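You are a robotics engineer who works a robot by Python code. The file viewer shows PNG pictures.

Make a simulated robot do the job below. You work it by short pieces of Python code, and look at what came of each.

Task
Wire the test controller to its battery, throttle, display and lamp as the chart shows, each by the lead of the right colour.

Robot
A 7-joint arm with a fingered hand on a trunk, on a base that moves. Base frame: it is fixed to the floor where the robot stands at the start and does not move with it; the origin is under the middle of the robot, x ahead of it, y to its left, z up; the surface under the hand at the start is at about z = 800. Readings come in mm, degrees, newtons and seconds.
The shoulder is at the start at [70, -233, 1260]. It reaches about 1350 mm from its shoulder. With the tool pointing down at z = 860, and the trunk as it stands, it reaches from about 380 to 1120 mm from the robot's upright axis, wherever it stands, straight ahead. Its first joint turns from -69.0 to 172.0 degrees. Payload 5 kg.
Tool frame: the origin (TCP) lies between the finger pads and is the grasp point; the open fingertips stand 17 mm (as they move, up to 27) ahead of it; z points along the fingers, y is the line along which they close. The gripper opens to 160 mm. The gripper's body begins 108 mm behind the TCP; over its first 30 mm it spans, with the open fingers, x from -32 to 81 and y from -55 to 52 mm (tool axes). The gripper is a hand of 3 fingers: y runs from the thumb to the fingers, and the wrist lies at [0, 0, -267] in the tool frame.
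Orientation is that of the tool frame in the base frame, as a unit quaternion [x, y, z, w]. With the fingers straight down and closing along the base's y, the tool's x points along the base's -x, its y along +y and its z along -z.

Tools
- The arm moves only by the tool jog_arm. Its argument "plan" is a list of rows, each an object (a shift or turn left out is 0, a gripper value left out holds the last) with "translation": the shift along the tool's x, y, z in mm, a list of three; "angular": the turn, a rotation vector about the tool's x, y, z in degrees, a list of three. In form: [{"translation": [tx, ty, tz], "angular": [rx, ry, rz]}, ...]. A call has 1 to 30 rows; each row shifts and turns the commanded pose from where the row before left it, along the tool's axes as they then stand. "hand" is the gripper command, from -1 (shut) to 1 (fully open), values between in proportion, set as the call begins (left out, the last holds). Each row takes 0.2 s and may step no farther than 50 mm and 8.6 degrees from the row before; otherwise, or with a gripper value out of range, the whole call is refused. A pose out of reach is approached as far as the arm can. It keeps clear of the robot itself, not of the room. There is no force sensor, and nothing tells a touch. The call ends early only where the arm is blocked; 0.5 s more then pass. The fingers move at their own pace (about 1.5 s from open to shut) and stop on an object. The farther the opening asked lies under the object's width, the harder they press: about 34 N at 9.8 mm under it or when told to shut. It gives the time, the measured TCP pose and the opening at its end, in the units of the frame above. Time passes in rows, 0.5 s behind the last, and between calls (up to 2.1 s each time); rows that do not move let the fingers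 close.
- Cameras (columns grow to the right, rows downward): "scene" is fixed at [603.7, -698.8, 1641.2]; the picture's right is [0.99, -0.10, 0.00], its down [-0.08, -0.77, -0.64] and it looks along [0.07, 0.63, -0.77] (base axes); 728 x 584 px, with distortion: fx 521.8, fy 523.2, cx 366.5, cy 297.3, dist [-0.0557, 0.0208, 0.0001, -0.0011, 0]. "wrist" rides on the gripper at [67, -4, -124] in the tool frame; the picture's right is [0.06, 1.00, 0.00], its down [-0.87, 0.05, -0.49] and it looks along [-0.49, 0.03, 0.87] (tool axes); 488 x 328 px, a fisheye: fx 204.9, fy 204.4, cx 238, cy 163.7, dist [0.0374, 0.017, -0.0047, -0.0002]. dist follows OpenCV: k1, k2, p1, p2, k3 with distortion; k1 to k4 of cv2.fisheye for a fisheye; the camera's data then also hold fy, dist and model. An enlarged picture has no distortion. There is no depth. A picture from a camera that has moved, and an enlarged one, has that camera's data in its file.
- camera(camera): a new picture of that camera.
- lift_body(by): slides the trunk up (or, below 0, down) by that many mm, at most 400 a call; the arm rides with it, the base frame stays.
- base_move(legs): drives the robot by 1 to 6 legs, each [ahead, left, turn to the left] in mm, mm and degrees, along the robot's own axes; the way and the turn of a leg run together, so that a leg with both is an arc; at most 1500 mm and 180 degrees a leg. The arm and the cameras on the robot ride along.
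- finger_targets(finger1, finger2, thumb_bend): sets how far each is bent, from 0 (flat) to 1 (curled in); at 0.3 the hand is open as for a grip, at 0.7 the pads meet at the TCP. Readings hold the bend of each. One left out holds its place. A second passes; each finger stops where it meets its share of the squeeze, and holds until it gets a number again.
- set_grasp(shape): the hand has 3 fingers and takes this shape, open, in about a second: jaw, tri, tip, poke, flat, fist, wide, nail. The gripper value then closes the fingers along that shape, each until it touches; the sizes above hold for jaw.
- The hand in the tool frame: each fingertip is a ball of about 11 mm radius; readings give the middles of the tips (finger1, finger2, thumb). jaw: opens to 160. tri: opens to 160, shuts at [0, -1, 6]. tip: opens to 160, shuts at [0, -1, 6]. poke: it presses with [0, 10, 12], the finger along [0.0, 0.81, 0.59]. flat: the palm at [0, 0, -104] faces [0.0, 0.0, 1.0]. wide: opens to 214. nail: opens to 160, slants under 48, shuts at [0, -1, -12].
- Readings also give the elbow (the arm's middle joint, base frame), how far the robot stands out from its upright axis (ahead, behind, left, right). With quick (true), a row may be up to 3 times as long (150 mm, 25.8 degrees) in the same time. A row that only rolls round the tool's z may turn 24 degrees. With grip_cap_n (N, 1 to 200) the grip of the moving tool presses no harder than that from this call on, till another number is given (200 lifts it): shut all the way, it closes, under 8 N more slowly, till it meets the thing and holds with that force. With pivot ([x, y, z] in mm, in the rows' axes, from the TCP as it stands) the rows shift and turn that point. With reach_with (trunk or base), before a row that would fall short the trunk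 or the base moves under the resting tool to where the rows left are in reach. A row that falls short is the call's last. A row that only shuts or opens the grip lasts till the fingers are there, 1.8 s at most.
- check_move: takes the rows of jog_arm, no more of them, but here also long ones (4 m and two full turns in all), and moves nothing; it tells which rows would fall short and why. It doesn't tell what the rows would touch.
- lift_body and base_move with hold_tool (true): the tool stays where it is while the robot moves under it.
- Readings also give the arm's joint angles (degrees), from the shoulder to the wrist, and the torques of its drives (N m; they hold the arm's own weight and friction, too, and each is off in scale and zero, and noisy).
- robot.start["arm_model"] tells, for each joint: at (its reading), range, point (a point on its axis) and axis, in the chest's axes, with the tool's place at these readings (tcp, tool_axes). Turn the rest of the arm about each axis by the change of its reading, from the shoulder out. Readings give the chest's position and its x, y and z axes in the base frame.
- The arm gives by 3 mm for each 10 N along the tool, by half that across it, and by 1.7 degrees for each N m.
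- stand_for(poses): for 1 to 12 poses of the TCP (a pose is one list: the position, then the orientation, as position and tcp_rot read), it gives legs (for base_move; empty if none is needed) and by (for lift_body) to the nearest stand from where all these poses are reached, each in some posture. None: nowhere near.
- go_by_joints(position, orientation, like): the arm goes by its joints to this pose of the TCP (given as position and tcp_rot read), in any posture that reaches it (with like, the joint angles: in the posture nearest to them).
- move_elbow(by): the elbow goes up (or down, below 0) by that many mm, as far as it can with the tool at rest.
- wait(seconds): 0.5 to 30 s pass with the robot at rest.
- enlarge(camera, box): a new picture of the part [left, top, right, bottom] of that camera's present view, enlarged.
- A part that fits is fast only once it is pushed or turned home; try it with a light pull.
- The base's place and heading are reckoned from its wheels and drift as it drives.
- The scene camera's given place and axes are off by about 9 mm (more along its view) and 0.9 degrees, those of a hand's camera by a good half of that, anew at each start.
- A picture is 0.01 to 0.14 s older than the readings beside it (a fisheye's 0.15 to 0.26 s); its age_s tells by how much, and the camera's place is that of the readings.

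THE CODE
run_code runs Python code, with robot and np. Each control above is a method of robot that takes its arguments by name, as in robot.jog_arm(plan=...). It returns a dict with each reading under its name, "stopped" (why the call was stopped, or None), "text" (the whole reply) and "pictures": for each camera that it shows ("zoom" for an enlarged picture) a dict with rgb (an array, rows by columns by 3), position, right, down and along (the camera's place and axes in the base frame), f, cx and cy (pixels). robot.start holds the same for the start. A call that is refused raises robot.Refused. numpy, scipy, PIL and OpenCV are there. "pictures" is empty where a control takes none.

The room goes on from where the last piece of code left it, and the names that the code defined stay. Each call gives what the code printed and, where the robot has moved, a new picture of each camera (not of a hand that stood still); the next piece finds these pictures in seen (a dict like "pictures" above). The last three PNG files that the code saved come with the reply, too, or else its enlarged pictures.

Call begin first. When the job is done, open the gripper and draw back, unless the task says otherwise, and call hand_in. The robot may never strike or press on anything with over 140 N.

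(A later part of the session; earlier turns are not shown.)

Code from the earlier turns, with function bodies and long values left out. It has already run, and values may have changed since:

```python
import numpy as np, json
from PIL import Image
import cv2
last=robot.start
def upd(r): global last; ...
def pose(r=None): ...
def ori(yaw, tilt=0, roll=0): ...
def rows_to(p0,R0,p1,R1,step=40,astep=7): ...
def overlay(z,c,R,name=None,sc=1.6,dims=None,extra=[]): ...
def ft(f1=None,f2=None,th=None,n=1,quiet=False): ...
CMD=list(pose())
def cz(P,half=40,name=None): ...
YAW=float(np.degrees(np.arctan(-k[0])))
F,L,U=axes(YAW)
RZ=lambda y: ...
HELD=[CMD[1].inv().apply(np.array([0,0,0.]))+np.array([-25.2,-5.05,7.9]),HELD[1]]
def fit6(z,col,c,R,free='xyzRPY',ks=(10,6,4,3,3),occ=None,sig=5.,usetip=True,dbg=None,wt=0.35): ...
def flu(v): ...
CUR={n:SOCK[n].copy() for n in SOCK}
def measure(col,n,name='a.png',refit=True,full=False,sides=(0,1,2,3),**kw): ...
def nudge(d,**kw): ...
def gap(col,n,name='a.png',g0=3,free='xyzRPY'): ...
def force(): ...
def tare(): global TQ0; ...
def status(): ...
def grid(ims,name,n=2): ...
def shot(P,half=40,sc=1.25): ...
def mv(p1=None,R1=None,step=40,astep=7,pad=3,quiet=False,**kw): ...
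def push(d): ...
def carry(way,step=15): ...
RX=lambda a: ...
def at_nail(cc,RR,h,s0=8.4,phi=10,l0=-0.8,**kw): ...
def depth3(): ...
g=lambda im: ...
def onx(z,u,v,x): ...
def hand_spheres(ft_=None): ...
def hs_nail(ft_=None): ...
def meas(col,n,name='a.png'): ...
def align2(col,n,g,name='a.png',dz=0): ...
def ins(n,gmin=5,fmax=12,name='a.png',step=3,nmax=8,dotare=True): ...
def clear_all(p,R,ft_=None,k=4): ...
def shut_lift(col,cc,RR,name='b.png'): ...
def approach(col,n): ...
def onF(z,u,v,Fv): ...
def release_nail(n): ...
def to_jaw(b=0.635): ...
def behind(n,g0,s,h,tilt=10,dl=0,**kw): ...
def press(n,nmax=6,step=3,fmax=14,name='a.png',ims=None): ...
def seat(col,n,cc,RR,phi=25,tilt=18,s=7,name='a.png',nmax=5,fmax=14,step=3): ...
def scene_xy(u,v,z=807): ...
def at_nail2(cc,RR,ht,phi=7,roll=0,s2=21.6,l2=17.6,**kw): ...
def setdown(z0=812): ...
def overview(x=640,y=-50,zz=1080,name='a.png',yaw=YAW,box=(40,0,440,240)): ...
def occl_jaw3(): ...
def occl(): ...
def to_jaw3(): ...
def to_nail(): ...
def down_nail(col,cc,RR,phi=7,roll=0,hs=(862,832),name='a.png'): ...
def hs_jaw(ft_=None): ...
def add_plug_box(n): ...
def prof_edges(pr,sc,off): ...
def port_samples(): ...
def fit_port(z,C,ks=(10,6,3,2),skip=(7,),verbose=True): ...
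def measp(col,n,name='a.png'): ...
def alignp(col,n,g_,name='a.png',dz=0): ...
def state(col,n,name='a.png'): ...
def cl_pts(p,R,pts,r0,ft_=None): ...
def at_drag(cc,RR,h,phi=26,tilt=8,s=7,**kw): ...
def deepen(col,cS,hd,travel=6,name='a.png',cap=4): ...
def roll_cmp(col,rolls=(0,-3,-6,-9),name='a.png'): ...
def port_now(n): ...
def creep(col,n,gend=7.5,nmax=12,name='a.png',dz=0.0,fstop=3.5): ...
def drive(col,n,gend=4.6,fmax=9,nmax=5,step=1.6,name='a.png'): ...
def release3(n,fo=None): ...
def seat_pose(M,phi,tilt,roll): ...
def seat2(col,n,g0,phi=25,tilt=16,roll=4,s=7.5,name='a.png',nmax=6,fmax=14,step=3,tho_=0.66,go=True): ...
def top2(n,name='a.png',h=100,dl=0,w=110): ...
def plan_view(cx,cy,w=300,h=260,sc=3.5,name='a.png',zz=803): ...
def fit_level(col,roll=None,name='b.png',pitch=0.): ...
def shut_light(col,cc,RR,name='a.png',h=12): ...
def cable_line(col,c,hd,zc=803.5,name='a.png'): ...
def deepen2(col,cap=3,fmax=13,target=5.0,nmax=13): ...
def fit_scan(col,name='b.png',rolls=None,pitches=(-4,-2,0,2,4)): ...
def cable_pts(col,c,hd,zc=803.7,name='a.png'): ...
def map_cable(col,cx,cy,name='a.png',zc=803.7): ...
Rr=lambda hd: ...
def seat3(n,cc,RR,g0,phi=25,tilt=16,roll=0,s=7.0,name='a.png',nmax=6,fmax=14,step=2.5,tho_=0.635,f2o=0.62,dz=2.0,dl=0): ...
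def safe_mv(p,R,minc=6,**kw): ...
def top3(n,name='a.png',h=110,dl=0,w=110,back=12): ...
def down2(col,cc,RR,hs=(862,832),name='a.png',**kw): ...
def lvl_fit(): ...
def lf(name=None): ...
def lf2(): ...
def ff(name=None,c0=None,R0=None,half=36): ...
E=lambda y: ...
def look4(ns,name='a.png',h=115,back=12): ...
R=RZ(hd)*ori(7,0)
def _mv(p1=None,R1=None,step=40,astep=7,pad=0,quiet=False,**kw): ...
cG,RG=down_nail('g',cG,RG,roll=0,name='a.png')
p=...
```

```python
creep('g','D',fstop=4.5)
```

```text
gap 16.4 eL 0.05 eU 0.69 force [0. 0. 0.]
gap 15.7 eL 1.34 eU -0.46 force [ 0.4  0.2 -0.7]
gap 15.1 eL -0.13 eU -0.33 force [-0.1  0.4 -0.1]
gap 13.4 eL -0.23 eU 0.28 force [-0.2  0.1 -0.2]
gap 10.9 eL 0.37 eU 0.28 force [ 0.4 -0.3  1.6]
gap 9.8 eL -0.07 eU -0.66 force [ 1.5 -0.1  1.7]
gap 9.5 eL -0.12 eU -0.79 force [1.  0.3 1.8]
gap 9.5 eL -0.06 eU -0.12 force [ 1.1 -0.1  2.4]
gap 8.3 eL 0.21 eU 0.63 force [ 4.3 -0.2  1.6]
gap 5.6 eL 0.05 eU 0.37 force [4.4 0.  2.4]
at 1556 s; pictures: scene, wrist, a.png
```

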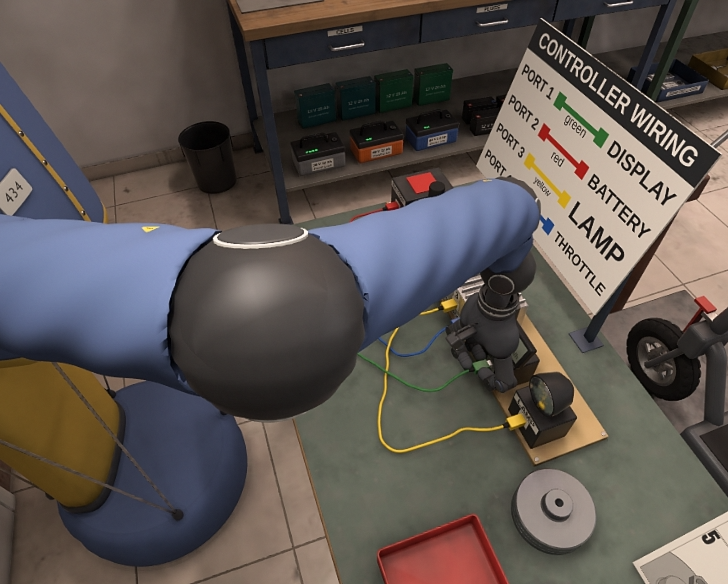

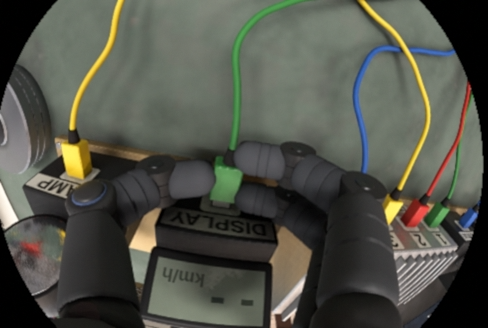

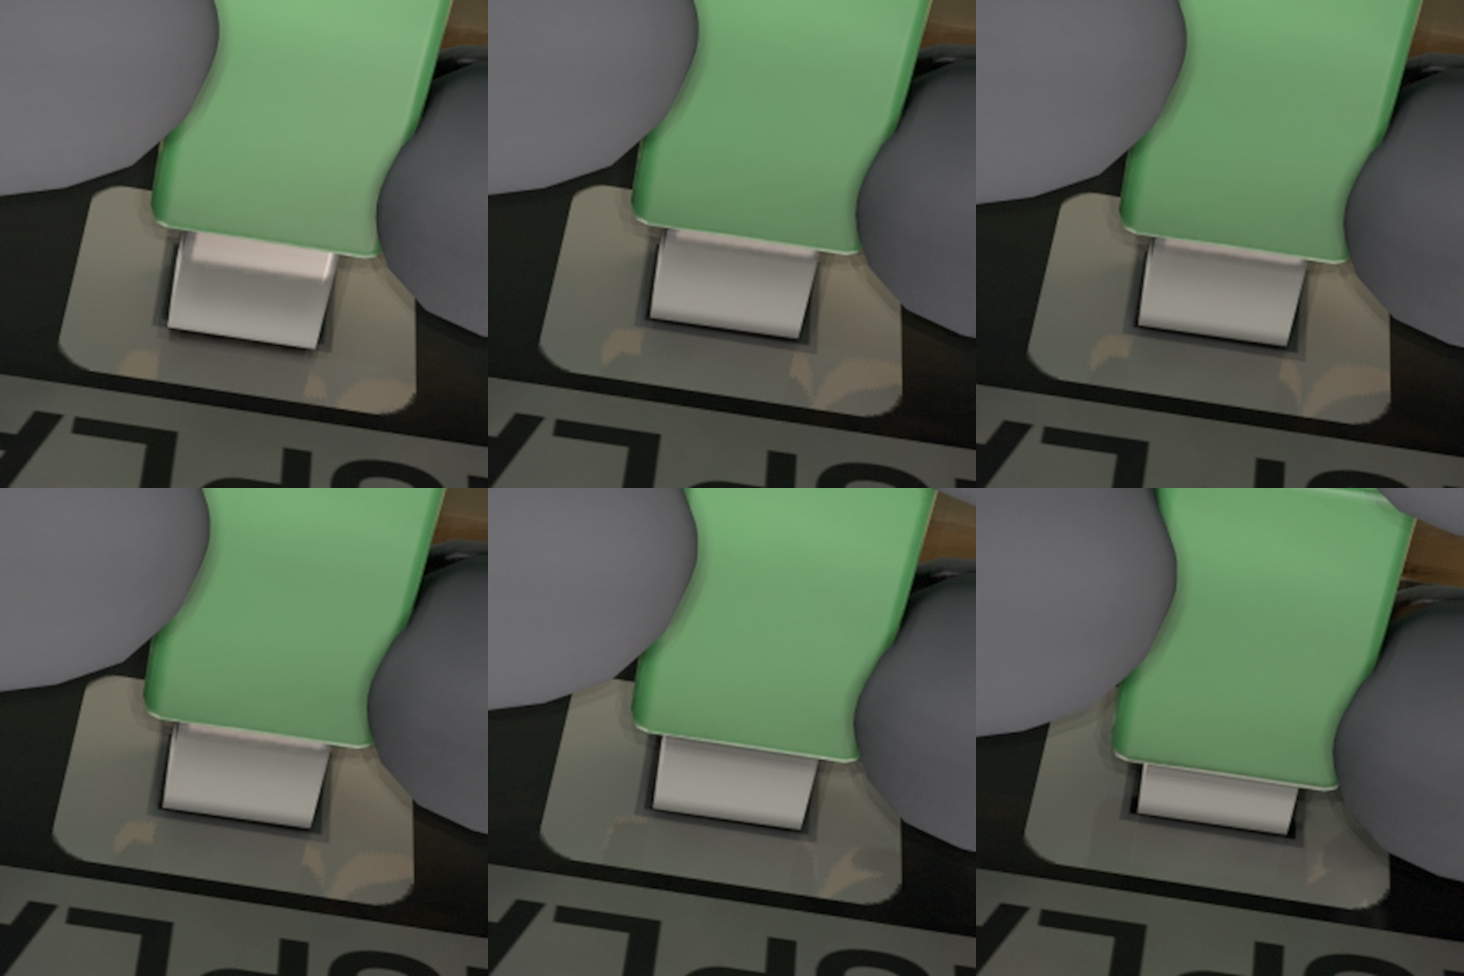

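```python
gp=drive('g','D',gend=4.5,fmax=7.5,nmax=2,name='c.png')
im=release_nail('D')
mv(CUR['D']-F*105+U*100,ori(YAW,0),quiet=True)
to_jaw(0.635); n='D'; g0=4.5; s=6.5
CUR['D']+=F*(796.5-CUR['D']@F)
p,R=seat_pose(CUR[n]-F*(g0+28-s+25)+U*55,25,16,0); safe_mv(p,R,step=12,astep=4)
p,R=seat_pose(CUR[n]-F*(g0+28-s+4)+U*26,25,16,0); mv(p,R,step=10,quiet=True)
p,R=seat_pose(CUR[n]-F*(g0+28-s+1)+U*17,25,16,0); mv(p,R,step=6,quiet=True)
cc,RR,z=gap('g',n,'a.png',g0=g0)
```

```text
gap 4.2 eL -0.01 eU -2.12 slip [ 0.6  0.3 -2.4] [120, 0.64] force [ 5.9 -1.   1.1] [[-15.1, 15.1, -12.1], [-0.7, -18.5, -13.8]]
   err FLU [ 3.83  5.46 -0.98] force FLU [ 2.7 -0.5  1.2] tips [[-15.1, 15.1, -12.1], [-0.7, -18.5, -13.8]]
grip -0.7 [[15.5, 22.5, -11.4], [-15.2, 22.8, -11.6], [0.7, -24.5, -12.9]] 24.2
(0.0, 0.635, 0.635) [0.01, 0.63, 0.63] [[16.0, 122.7, -13.9], [-14.8, 24.6, 6.1], [0.5, -26.0, 5.1]] 136.4
plug [-6.12  0.11 -3.86] [-2.56  1.66 -1.34] [244, 0.13]
at 1573 s; pictures: scene, wrist, c.png, a.png
```

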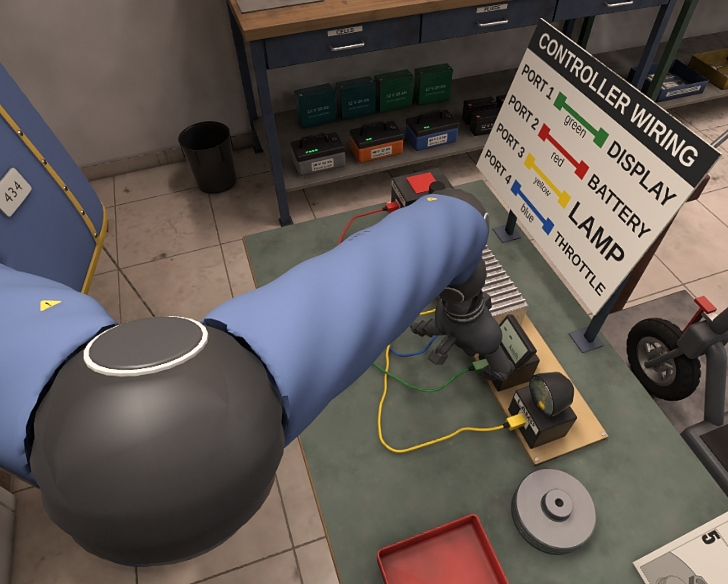

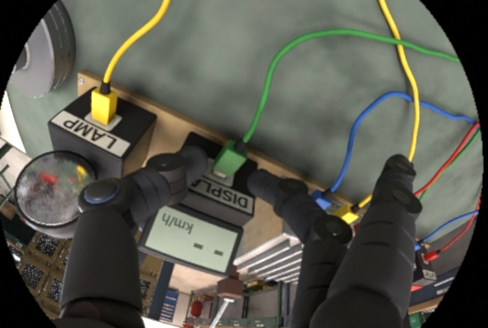

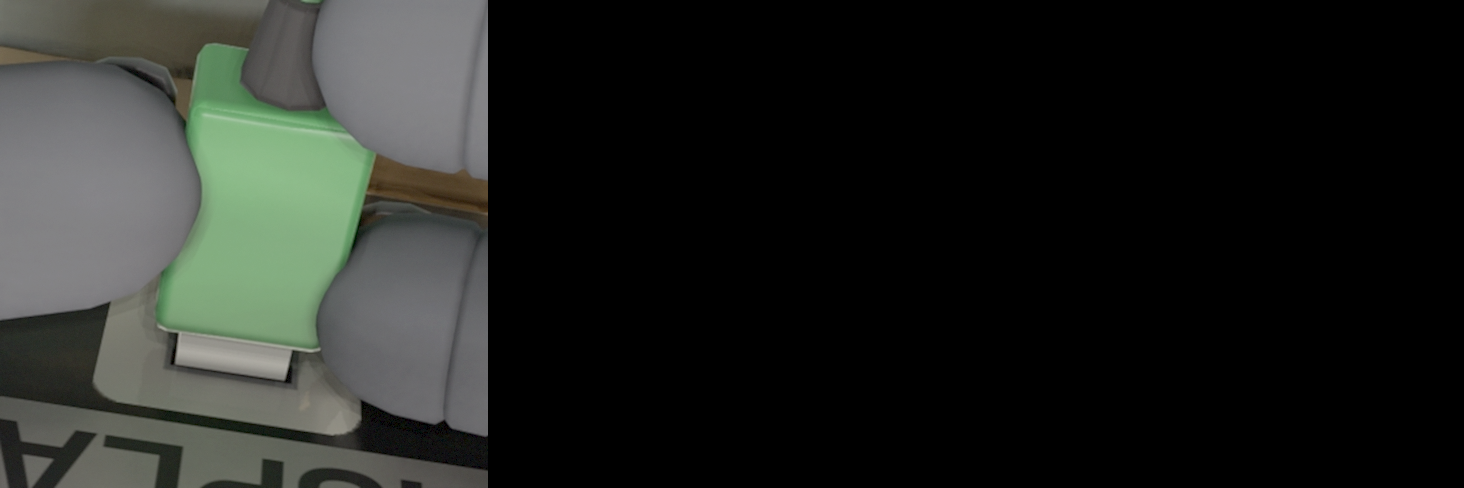

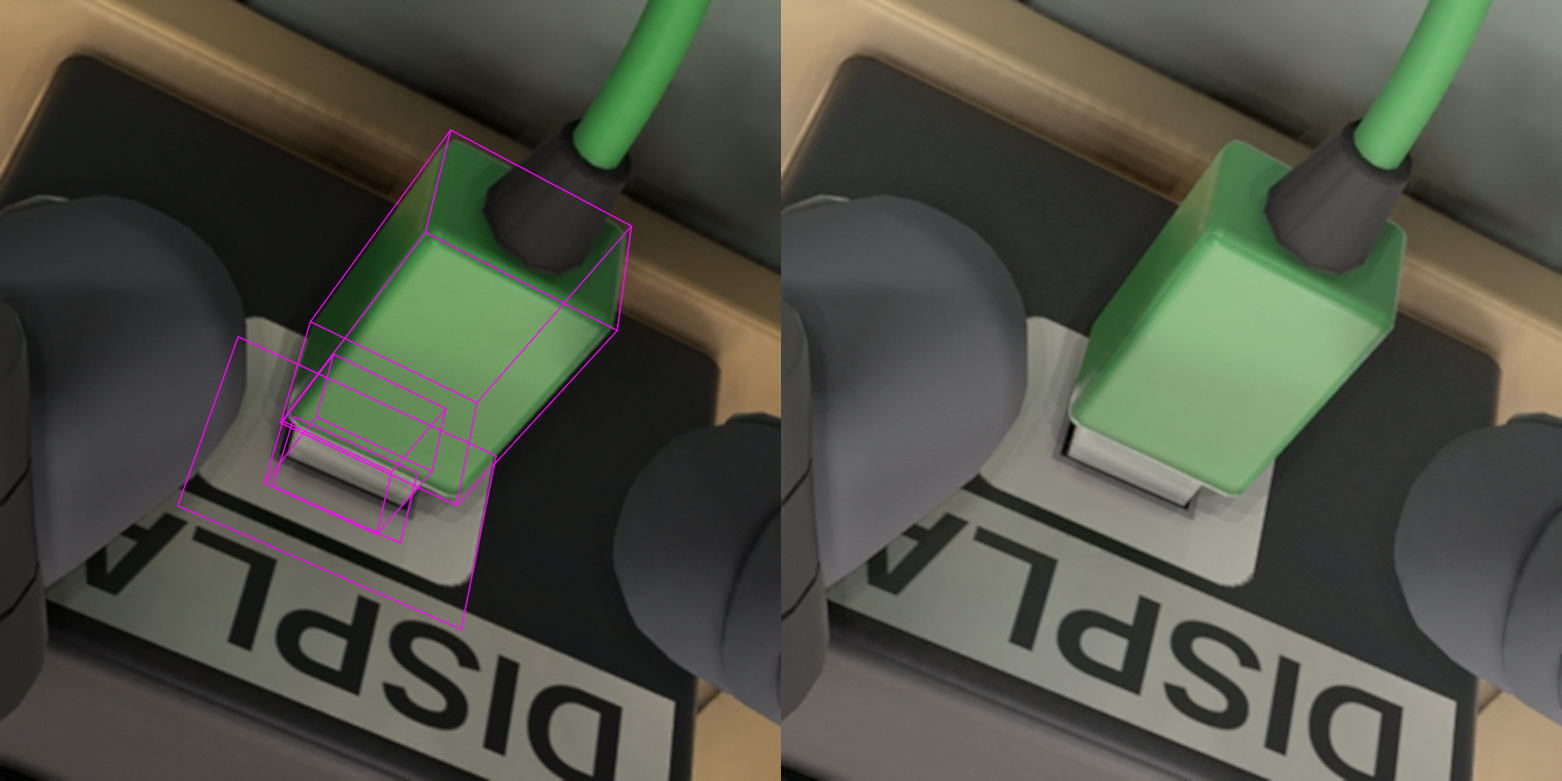

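```python
CUR['D']=cc+F*4.5
M=cc+RR.apply([s-28,0,0]); tare()
p,R=seat_pose(M+U*2.0,25,16,0); print(clear_all(p,R,k=2)); mv(p,R,step=5,quiet=True); status()
ft(None,0.66,None,quiet=True); ft(None,0.78,0.675,quiet=True); upd(robot.wait(seconds=0.7)); status()
ims=[shot(CUR[n]-F*10,sc=1.0)]; d=[3,-0.6,0]; tot=0; fp=0; snapped=False
for i in range(9):
    push(d); tot+=d[0]; fo=force(); ims.append(shot(CUR[n]-F*10,sc=1.0))
    if fo[0]<fp+0.5 and tot>5: snapped=True
    if fo[0]>22 or (snapped and fo[0]>13.5) or last['stopped'] or tot>18 or last['fingertips'][1][1]<6: break
    fp=fo[0]
    d=[3 if tot<6 else 1.8,0 if abs(fo[1])<2 else -0.25*fo[1],0 if abs(fo[2])<3 else -0.15*fo[2]]
print('travel',tot,snapped)
grid(ims[-6:],'a.png',3)
```

```text
[(14.9, 0, 5), (14.9, 1, 5)]
   err FLU [ 3.28  5.57 -0.05] force FLU [ 0.4  0.1 -0. ] tips [[-14.8, 24.6, 6.1], [0.5, -26.0, 5.1]]
   err FLU [ 3.75  5.36 -0.55] force FLU [-1.5  0.1  1.8] tips [[-15.3, 12.9, 2.6], [0.0, -18.0, 4.6]]
   err FLU [ 4.47  5.19 -0.65] force FLU [ 4.9 -0.   0.5] tips [[-14.6, 12.8, 2.5], [0.0, -18.0, 4.6]]
   err FLU [ 2.6   4.31 -0.55] force FLU [ 9.3 -0.1 -1.3] tips [[-15.5, 14.3, 2.9], [0.1, -17.4, 4.7]]
   err FLU [ 0.15  5.49 -1.55] force FLU [10.9 -0.   0.7] tips [[-15.5, 14.3, 2.9], [0.7, -16.0, 5.5]]
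   err FLU [ 1.41  4.98 -1.55] force FLU [10.2  0.3  1.6] tips [[-15.5, 14.3, 2.9], [0.7, -16.0, 5.5]]
   err FLU [ 1.66  4.09 -1.95] force FLU [9.8 0.3 1.2] tips [[-15.5, 14.3, 2.9], [0.7, -16.0, 5.5]]
   err FLU [ 0.34  4.38 -1.95] force FLU [12.   0.5  1.5] tips [[-15.5, 14.3, 2.9], [-0.6, -15.5, 3.2]]
   err FLU [-1.02  5.82 -1.05] force FLU [16.   1.3 -0.1] tips [[-14.6, 14.5, 3.9], [-0.6, -15.5, 3.2]]
travel 15.000000000000002 True
at 1582 s; pictures: scene, wrist, a.png
```

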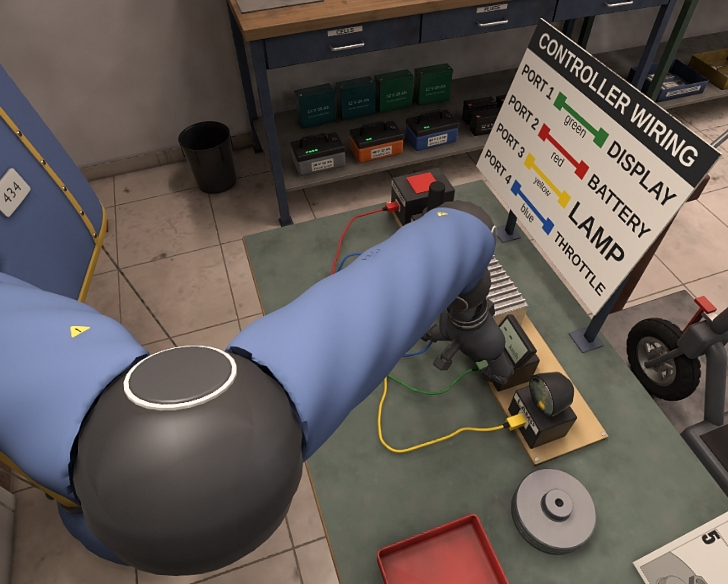

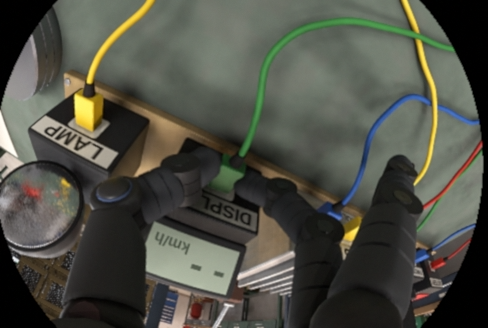

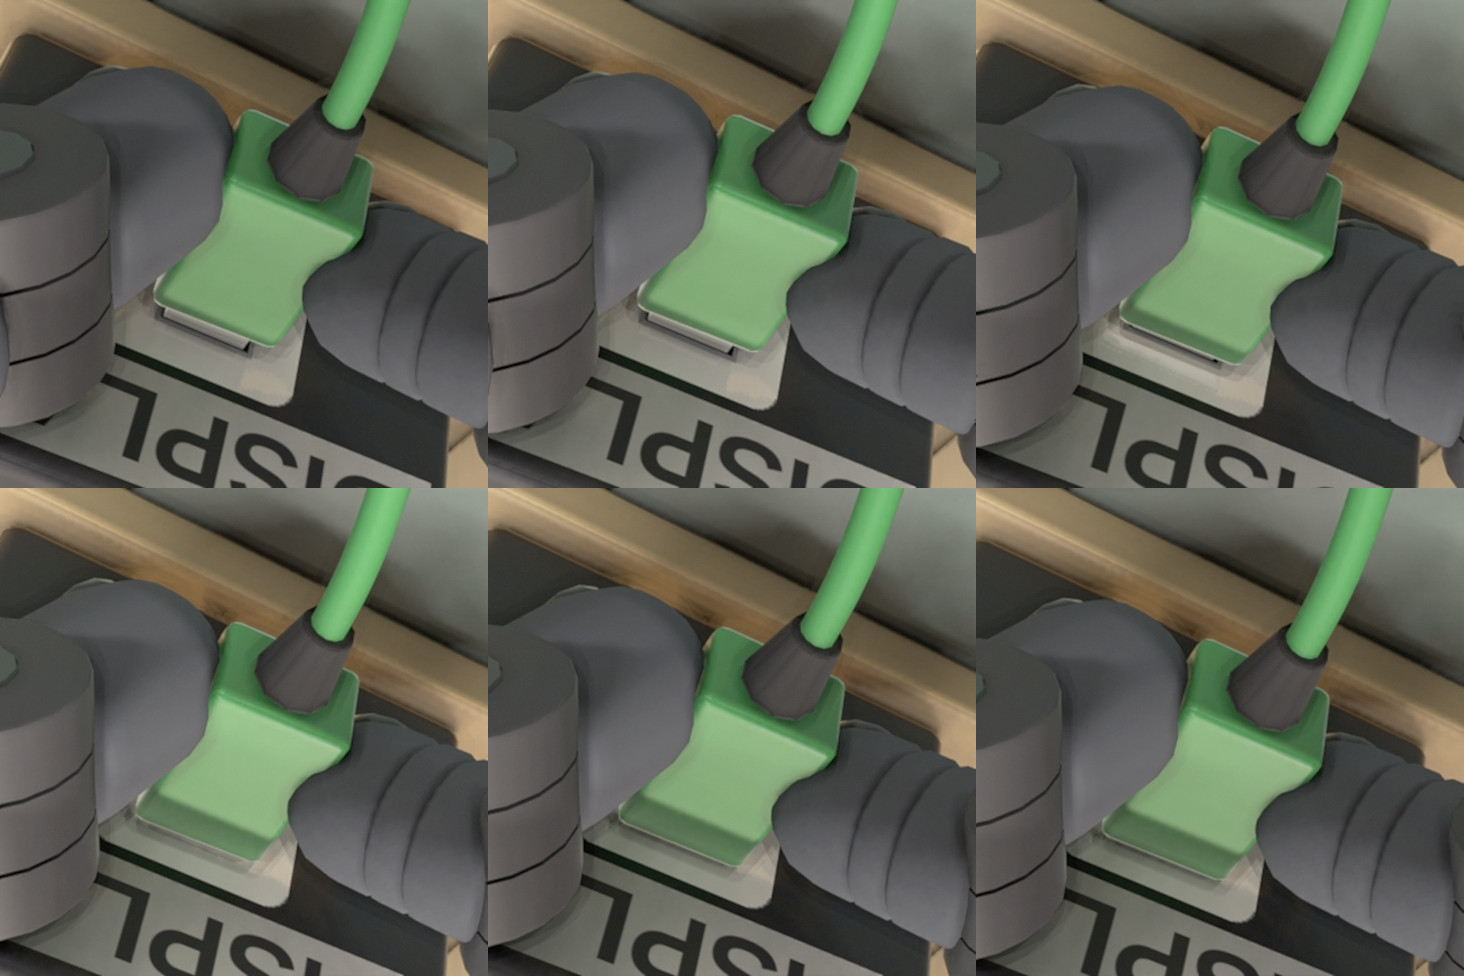

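```python
push([-min(6,0.40*fo[0]),0,0]); ft(None,0.625,0.64,n=2,quiet=True); status()
nudge([-3,0,8],step=4,quiet=True); nudge([-5,0,10],step=6,quiet=True); Image.fromarray(shot(CUR[n]-F*10,sc=1.0)).save('b.png')
add_plug_box('D')
nudge([-35,0,45],step=15,quiet=True)
ft(None,0.635,0.66,quiet=True)
n='1'; g0=0.7; s=6.5; roll=4
C1=CUR['2']+L*46.4; C1+=F*(796.5-C1@F); C1[2]=851.5; print(flu(C1),flu(CUR['1']))
p,R=seat_pose(C1-F*(g0+28-s+30)+U*65,25,16,roll); safe_mv(p,R,step=25,astep=4)
p,R=seat_pose(C1-F*(g0+28-s+4)+U*28,25,16,roll); mv(p,R,step=10,quiet=True)
p,R=seat_pose(C1-F*(g0+28-s+1)+U*19,25,16,roll); mv(p,R,step=6,quiet=True)
z=cz(C1-F*13,40); z_=dict(z); z_['rgb']=g(z['rgb'])
cc,RR,q=fit6(z,'g',C1-F*g0,RZ(YAW-2),free='xy',occ=occl(),usetip=False,ks=(20,10,5,3)); print(flu(cc-C1),q)
Image.fromarray(np.hstack([overlay(z_,cc,RR),cv2.resize(z_['rgb'],None,fx=1.6,fy=1.6,interpolation=cv2.INTER_CUBIC)])).save('a.png')
```

```text
err FLU [ 2.84  4.58 -1.15] force FLU [1.9 0.4 5. ] tips [[-14.6, 14.5, 3.9], [-0.6, -15.5, 3.2]]
   err FLU [ 4.65  5.69 -0.05] force FLU [-0.2  0.1  0.5] tips [[-15.1, 26.9, 6.1], [1.1, -24.1, 4.7]]
[ 796.5  -169.48  851.5 ] [ 798.41 -167.8   852.35]
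[-2.04 -0.19  0.  ] [195, 0.59]
at 1596 s; pictures: scene, wrist, b.png, a.png
```

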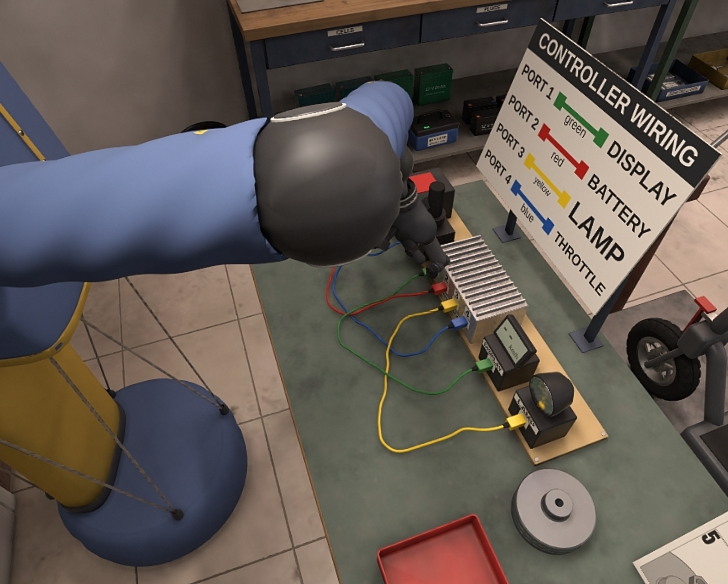

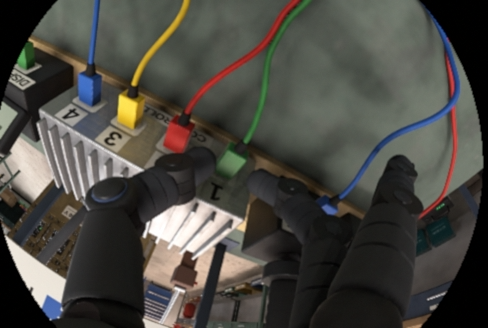

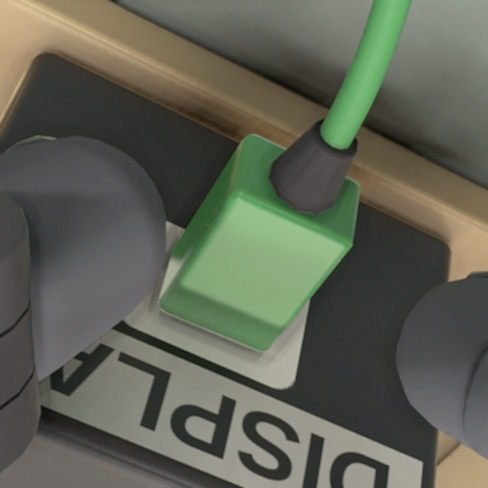

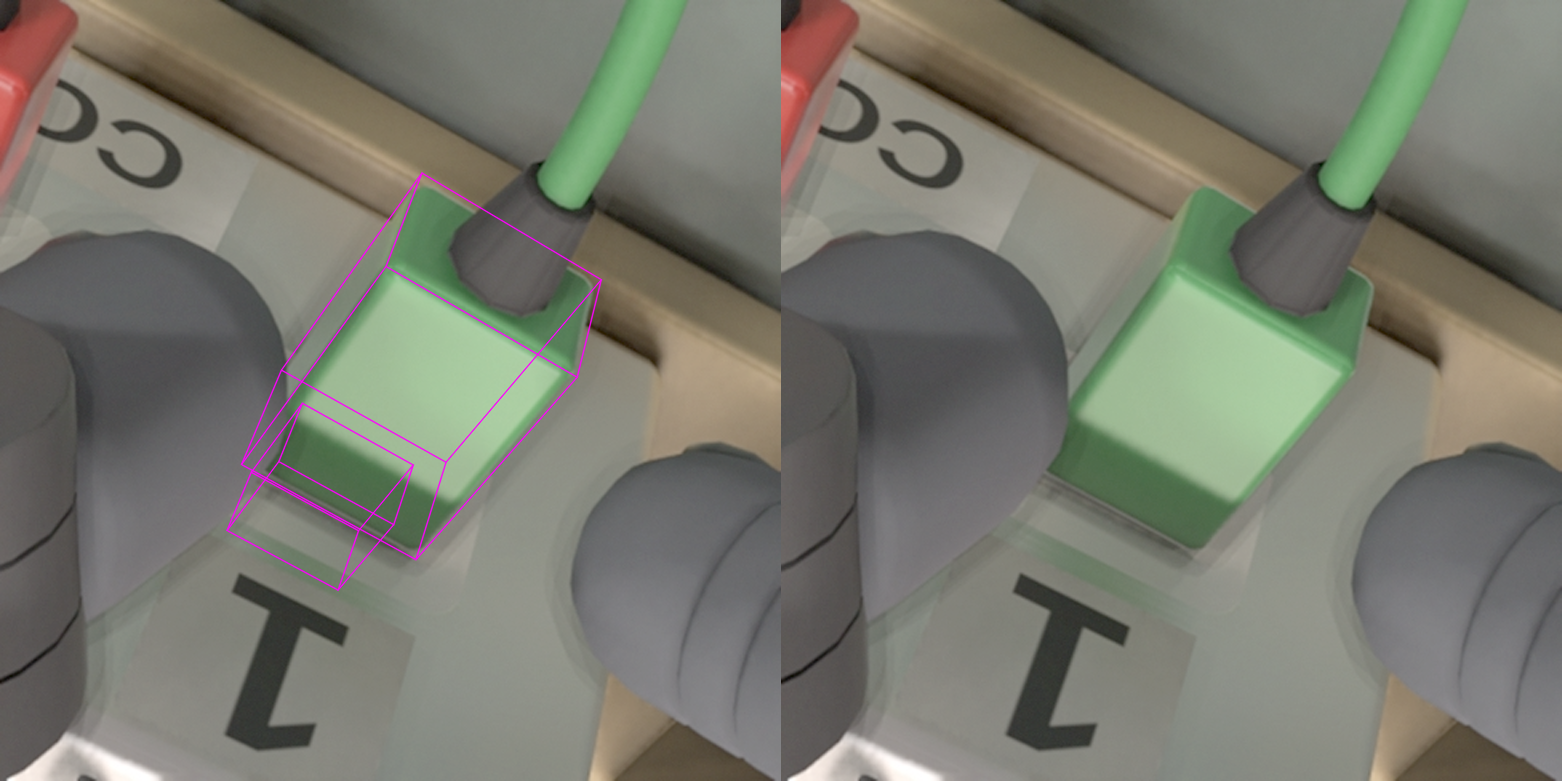

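```python
CUR['1']=cc+F*0.7
M=cc+RR.apply([s-28,0,0]); tare(); ok=True
for dz in (10,5,2.3):
    p,R=seat_pose(M+U*dz,25,16,roll); mv(p,R,step=4,quiet=True); fo=force(); print(dz,fo.round(1))
    if np.abs(fo).max()>4.5: ok=False; break
ims=[shot(CUR[n]-F*12,sc=1.0)]
if ok:
    ft(None,0.66,None,quiet=True); ft(None,0.78,0.675,quiet=True); upd(robot.wait(seconds=0.7)); status()
    d=[2.5,-0.7,0]; tot=0
    for i in range(5):
        push(d); tot+=d[0]; fo=force(); ims.append(shot(CUR[n]-F*10,sc=1.0))
        if fo[0]>12.5 or tot>9: break
        d=[2.2,0 if abs(fo[1])<2 else -0.25*fo[1],0 if abs(fo[2])<3 else -0.15*fo[2]]
    push([-min(6,0.42*fo[0]),0,0]); ft(None,0.635,0.662,n=2,quiet=True); status()
    nudge([-1.5,0,8],step=4,quiet=True); nudge([-5,0,10],step=6,quiet=True); ims.append(shot(CUR[n]-F*10,sc=1.0))
grid(ims[-6:],'a.png',3)
```

```text
10 [-0.1  0.1 -0.3]
5 [-0.6  0.1  0. ]
2.3 [-0.5 -0.3  0.1]
   err FLU [ 3.71  5.28 -0.49] force FLU [ 0.6 -2.6  1. ] tips [[-15.5, 12.1, 4.0], [-0.4, -19.0, 5.2]]
   err FLU [ 1.94  6.01 -0.89] force FLU [ 5.1 -1.7  1.4] tips [[-14.9, 13.1, 4.3], [-0.1, -18.3, 4.6]]
   err FLU [ 1.28  8.63 -0.69] force FLU [ 7.5 -5.7  1.6] tips [[-15.5, 11.1, 2.7], [-0.2, -20.0, 5.8]]
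   err FLU [ 1.87  5.51 -1.19] force FLU [10.5 -2.8  1. ] tips [[-15.9, 12.4, 3.1], [-0.3, -19.7, 4.9]]
   err FLU [-1.51  5.5  -0.19] force FLU [14.6 -1.   0.6] tips [[-15.9, 12.4, 3.1], [-0.3, -19.7, 4.9]]
   err FLU [ 4.2   5.57 -0.69] force FLU [ 2.1 -0.6  3.3] tips [[-15.9, 12.4, 3.1], [-0.3, -19.7, 4.9]]
   err FLU [4.38 5.01 1.01] force FLU [-1.4  1.   1.8] tips [[-15.4, 25.2, 6.4], [0.5, -19.5, 5.1]]
at 1611 s; pictures: scene, wrist, a.png
```

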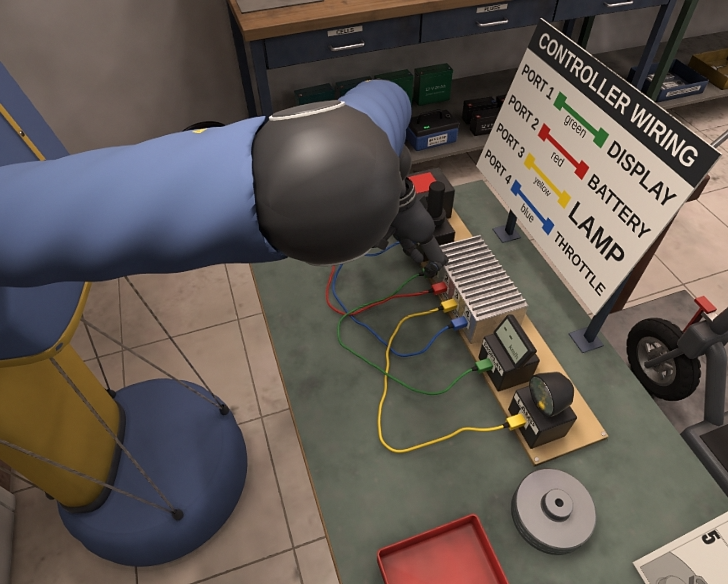

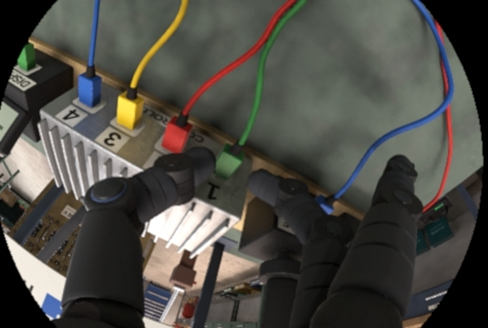

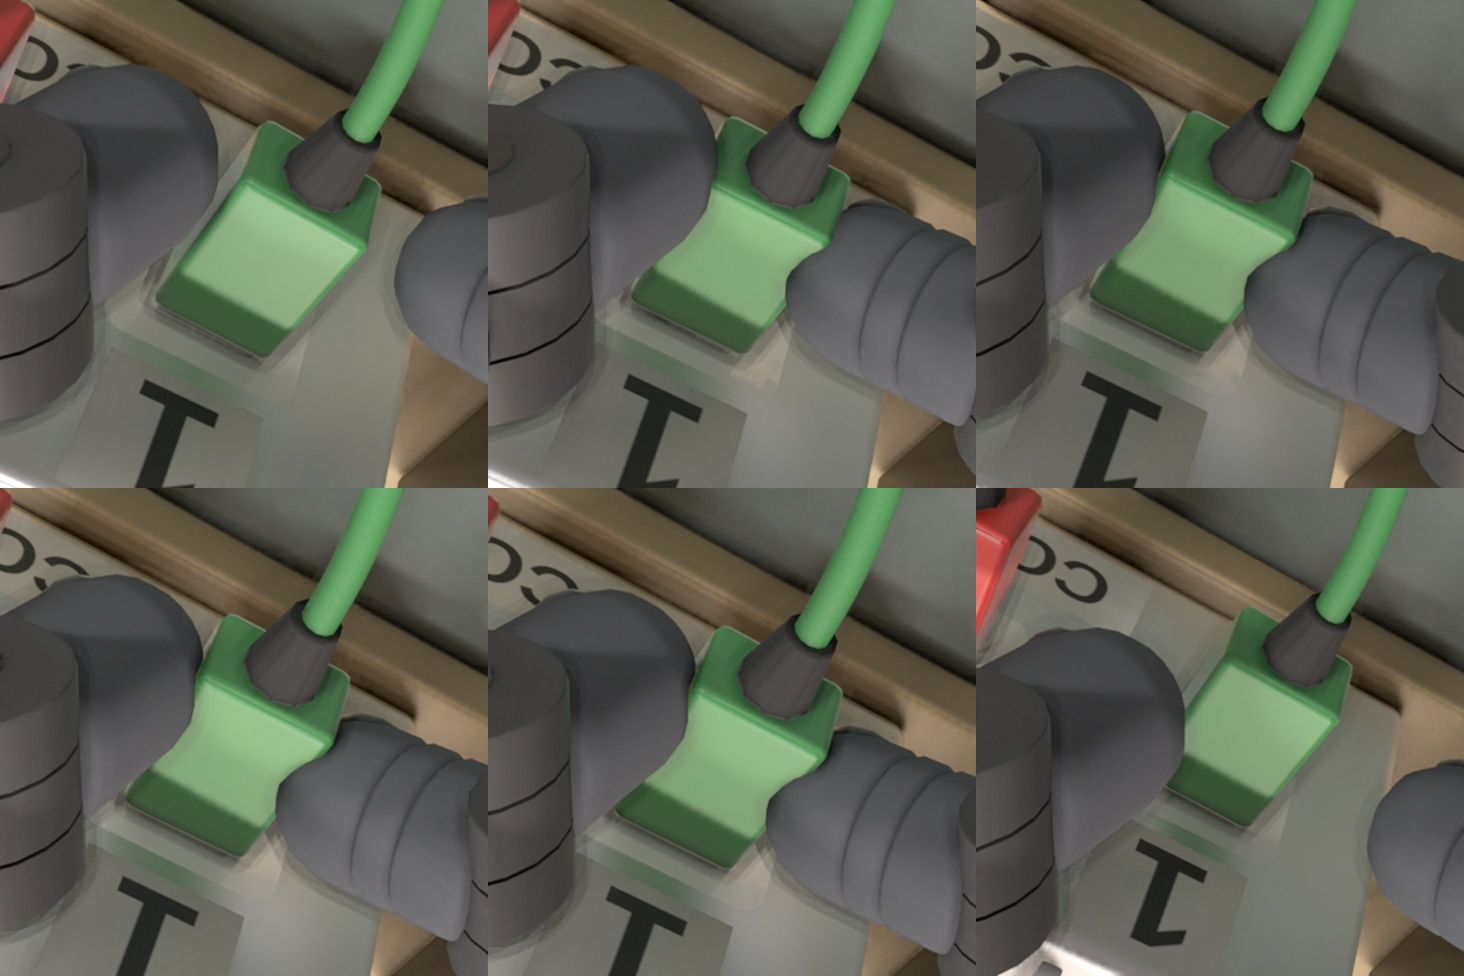

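```python
nudge([-30,0,40],step=15,quiet=True)
mv(CUR['1']-F*115+U*110-L*25,ori(YAW,0),quiet=True)
to_nail()
safe_mv(CUR['1']-F*60+U*118-L*10,ori(YAW,0))
for k,dl in (('2',-46.4),('3',-92.8),('4',-139.2)): CUR[k]=CUR['1']+L*dl+F*1.0
CUR['1']=CUR['1']+F*1.0
look4('1234','a.png',h=118)
safe_mv(CMD[0]+U*25,CMD[1])
CUR['L']=CUR['L']-F*3-L*3
look4('DL','b.png',h=135)
```

```text
at 1628 s; pictures: scene, wrist, a.png, b.png
```

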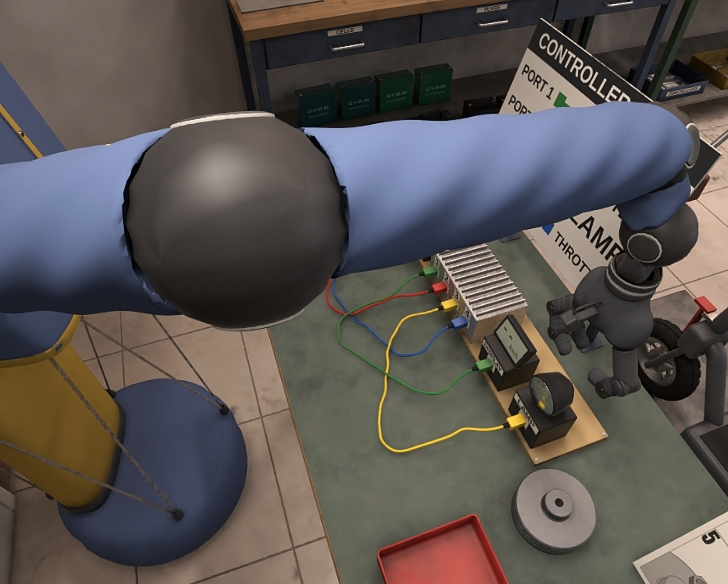

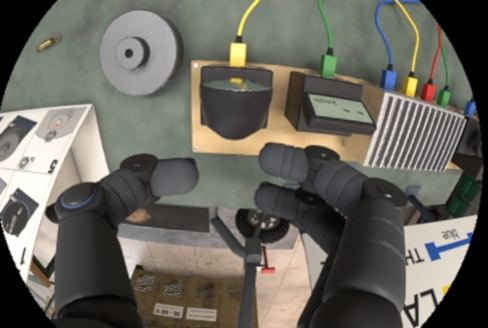

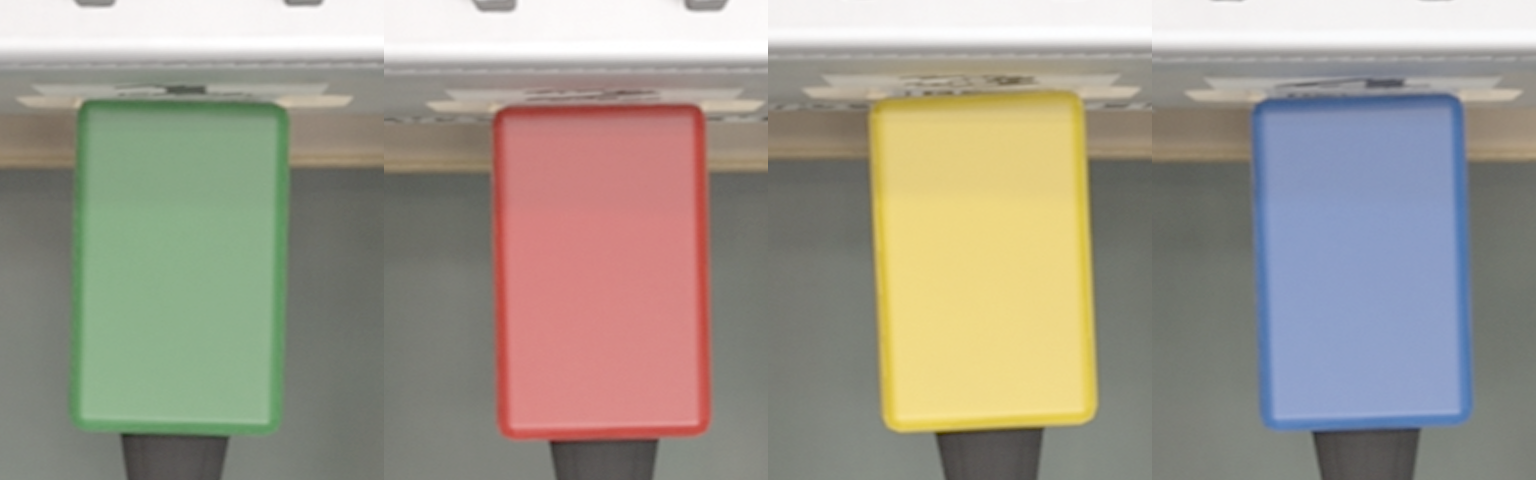

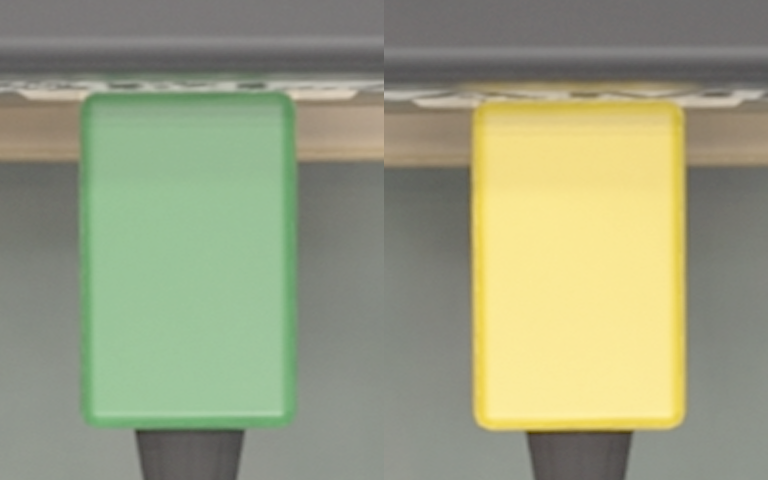

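```python
safe_mv(CMD[0]-F*110+U*35,CMD[1])
CUR['T']=CUR['T']-F*2-L*2; CUR['B']=CUR['B']-F*2-L*2
safe_mv(CUR['T']-F*60+U*170,ori(YAW,0))
look4('TB','a.png',h=168,back=14)
safe_mv(CMD[0]-F*130+U*10,CMD[1])
```

```text
at 1638 s; pictures: scene, wrist, a.png
```

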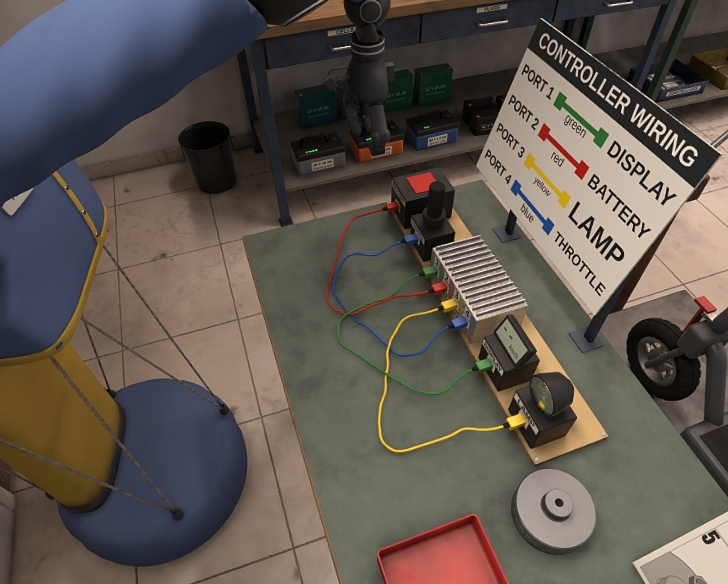

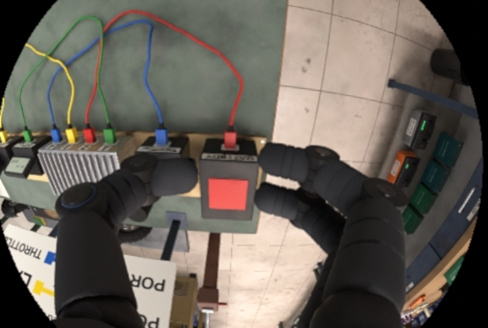

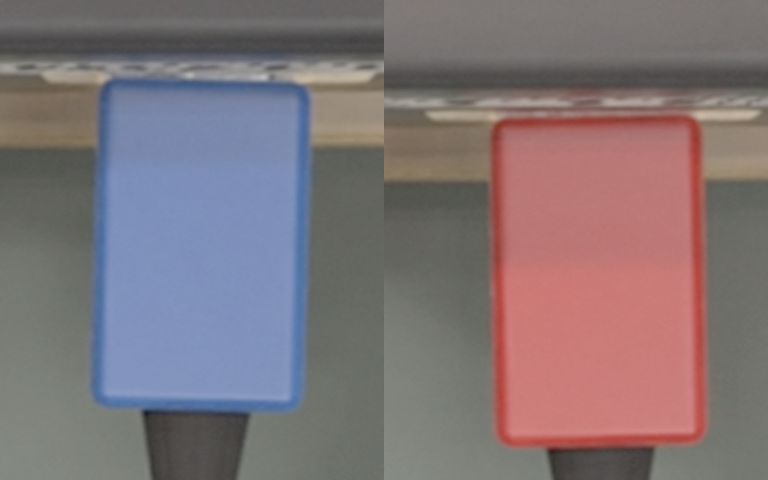

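```python
safe_mv(CUR['T']-F*120+U*110,ori(YAW,0))
to_jaw(0.635); n='T'; g0=0.5; s=6.5; roll=0
CT_=CUR['T'].copy(); CT_[2]=851.5; print(flu(CT_))
p,R=seat_pose(CT_-F*(g0+28-s+30)+U*65,25,16,roll); safe_mv(p,R,step=15,astep=4)
p,R=seat_pose(CT_-F*(g0+28-s+4)+U*28,25,16,roll); safe_mv(p,R,minc=3,step=10)
p,R=seat_pose(CT_-F*(g0+28-s+2)+U*18,25,16,roll); mv(p,R,step=6,quiet=True)
CUR['T']=CT_
cc,RR,z=gap('b',n,'a.png',g0=g0)
```

```text
(0.0, 0.635, 0.635) [0.0, 0.63, 0.63] [[15.0, 125.4, -16.8], [-15.1, 24.0, 6.7], [-0.3, -26.7, 4.3]] 140.2
[796.25 -66.68 851.5 ]
plug [-1.73 -1.41 -0.08] [-1.42  0.76 -0.36] [240, 0.15]
at 1650 s; pictures: scene, wrist, a.png
```

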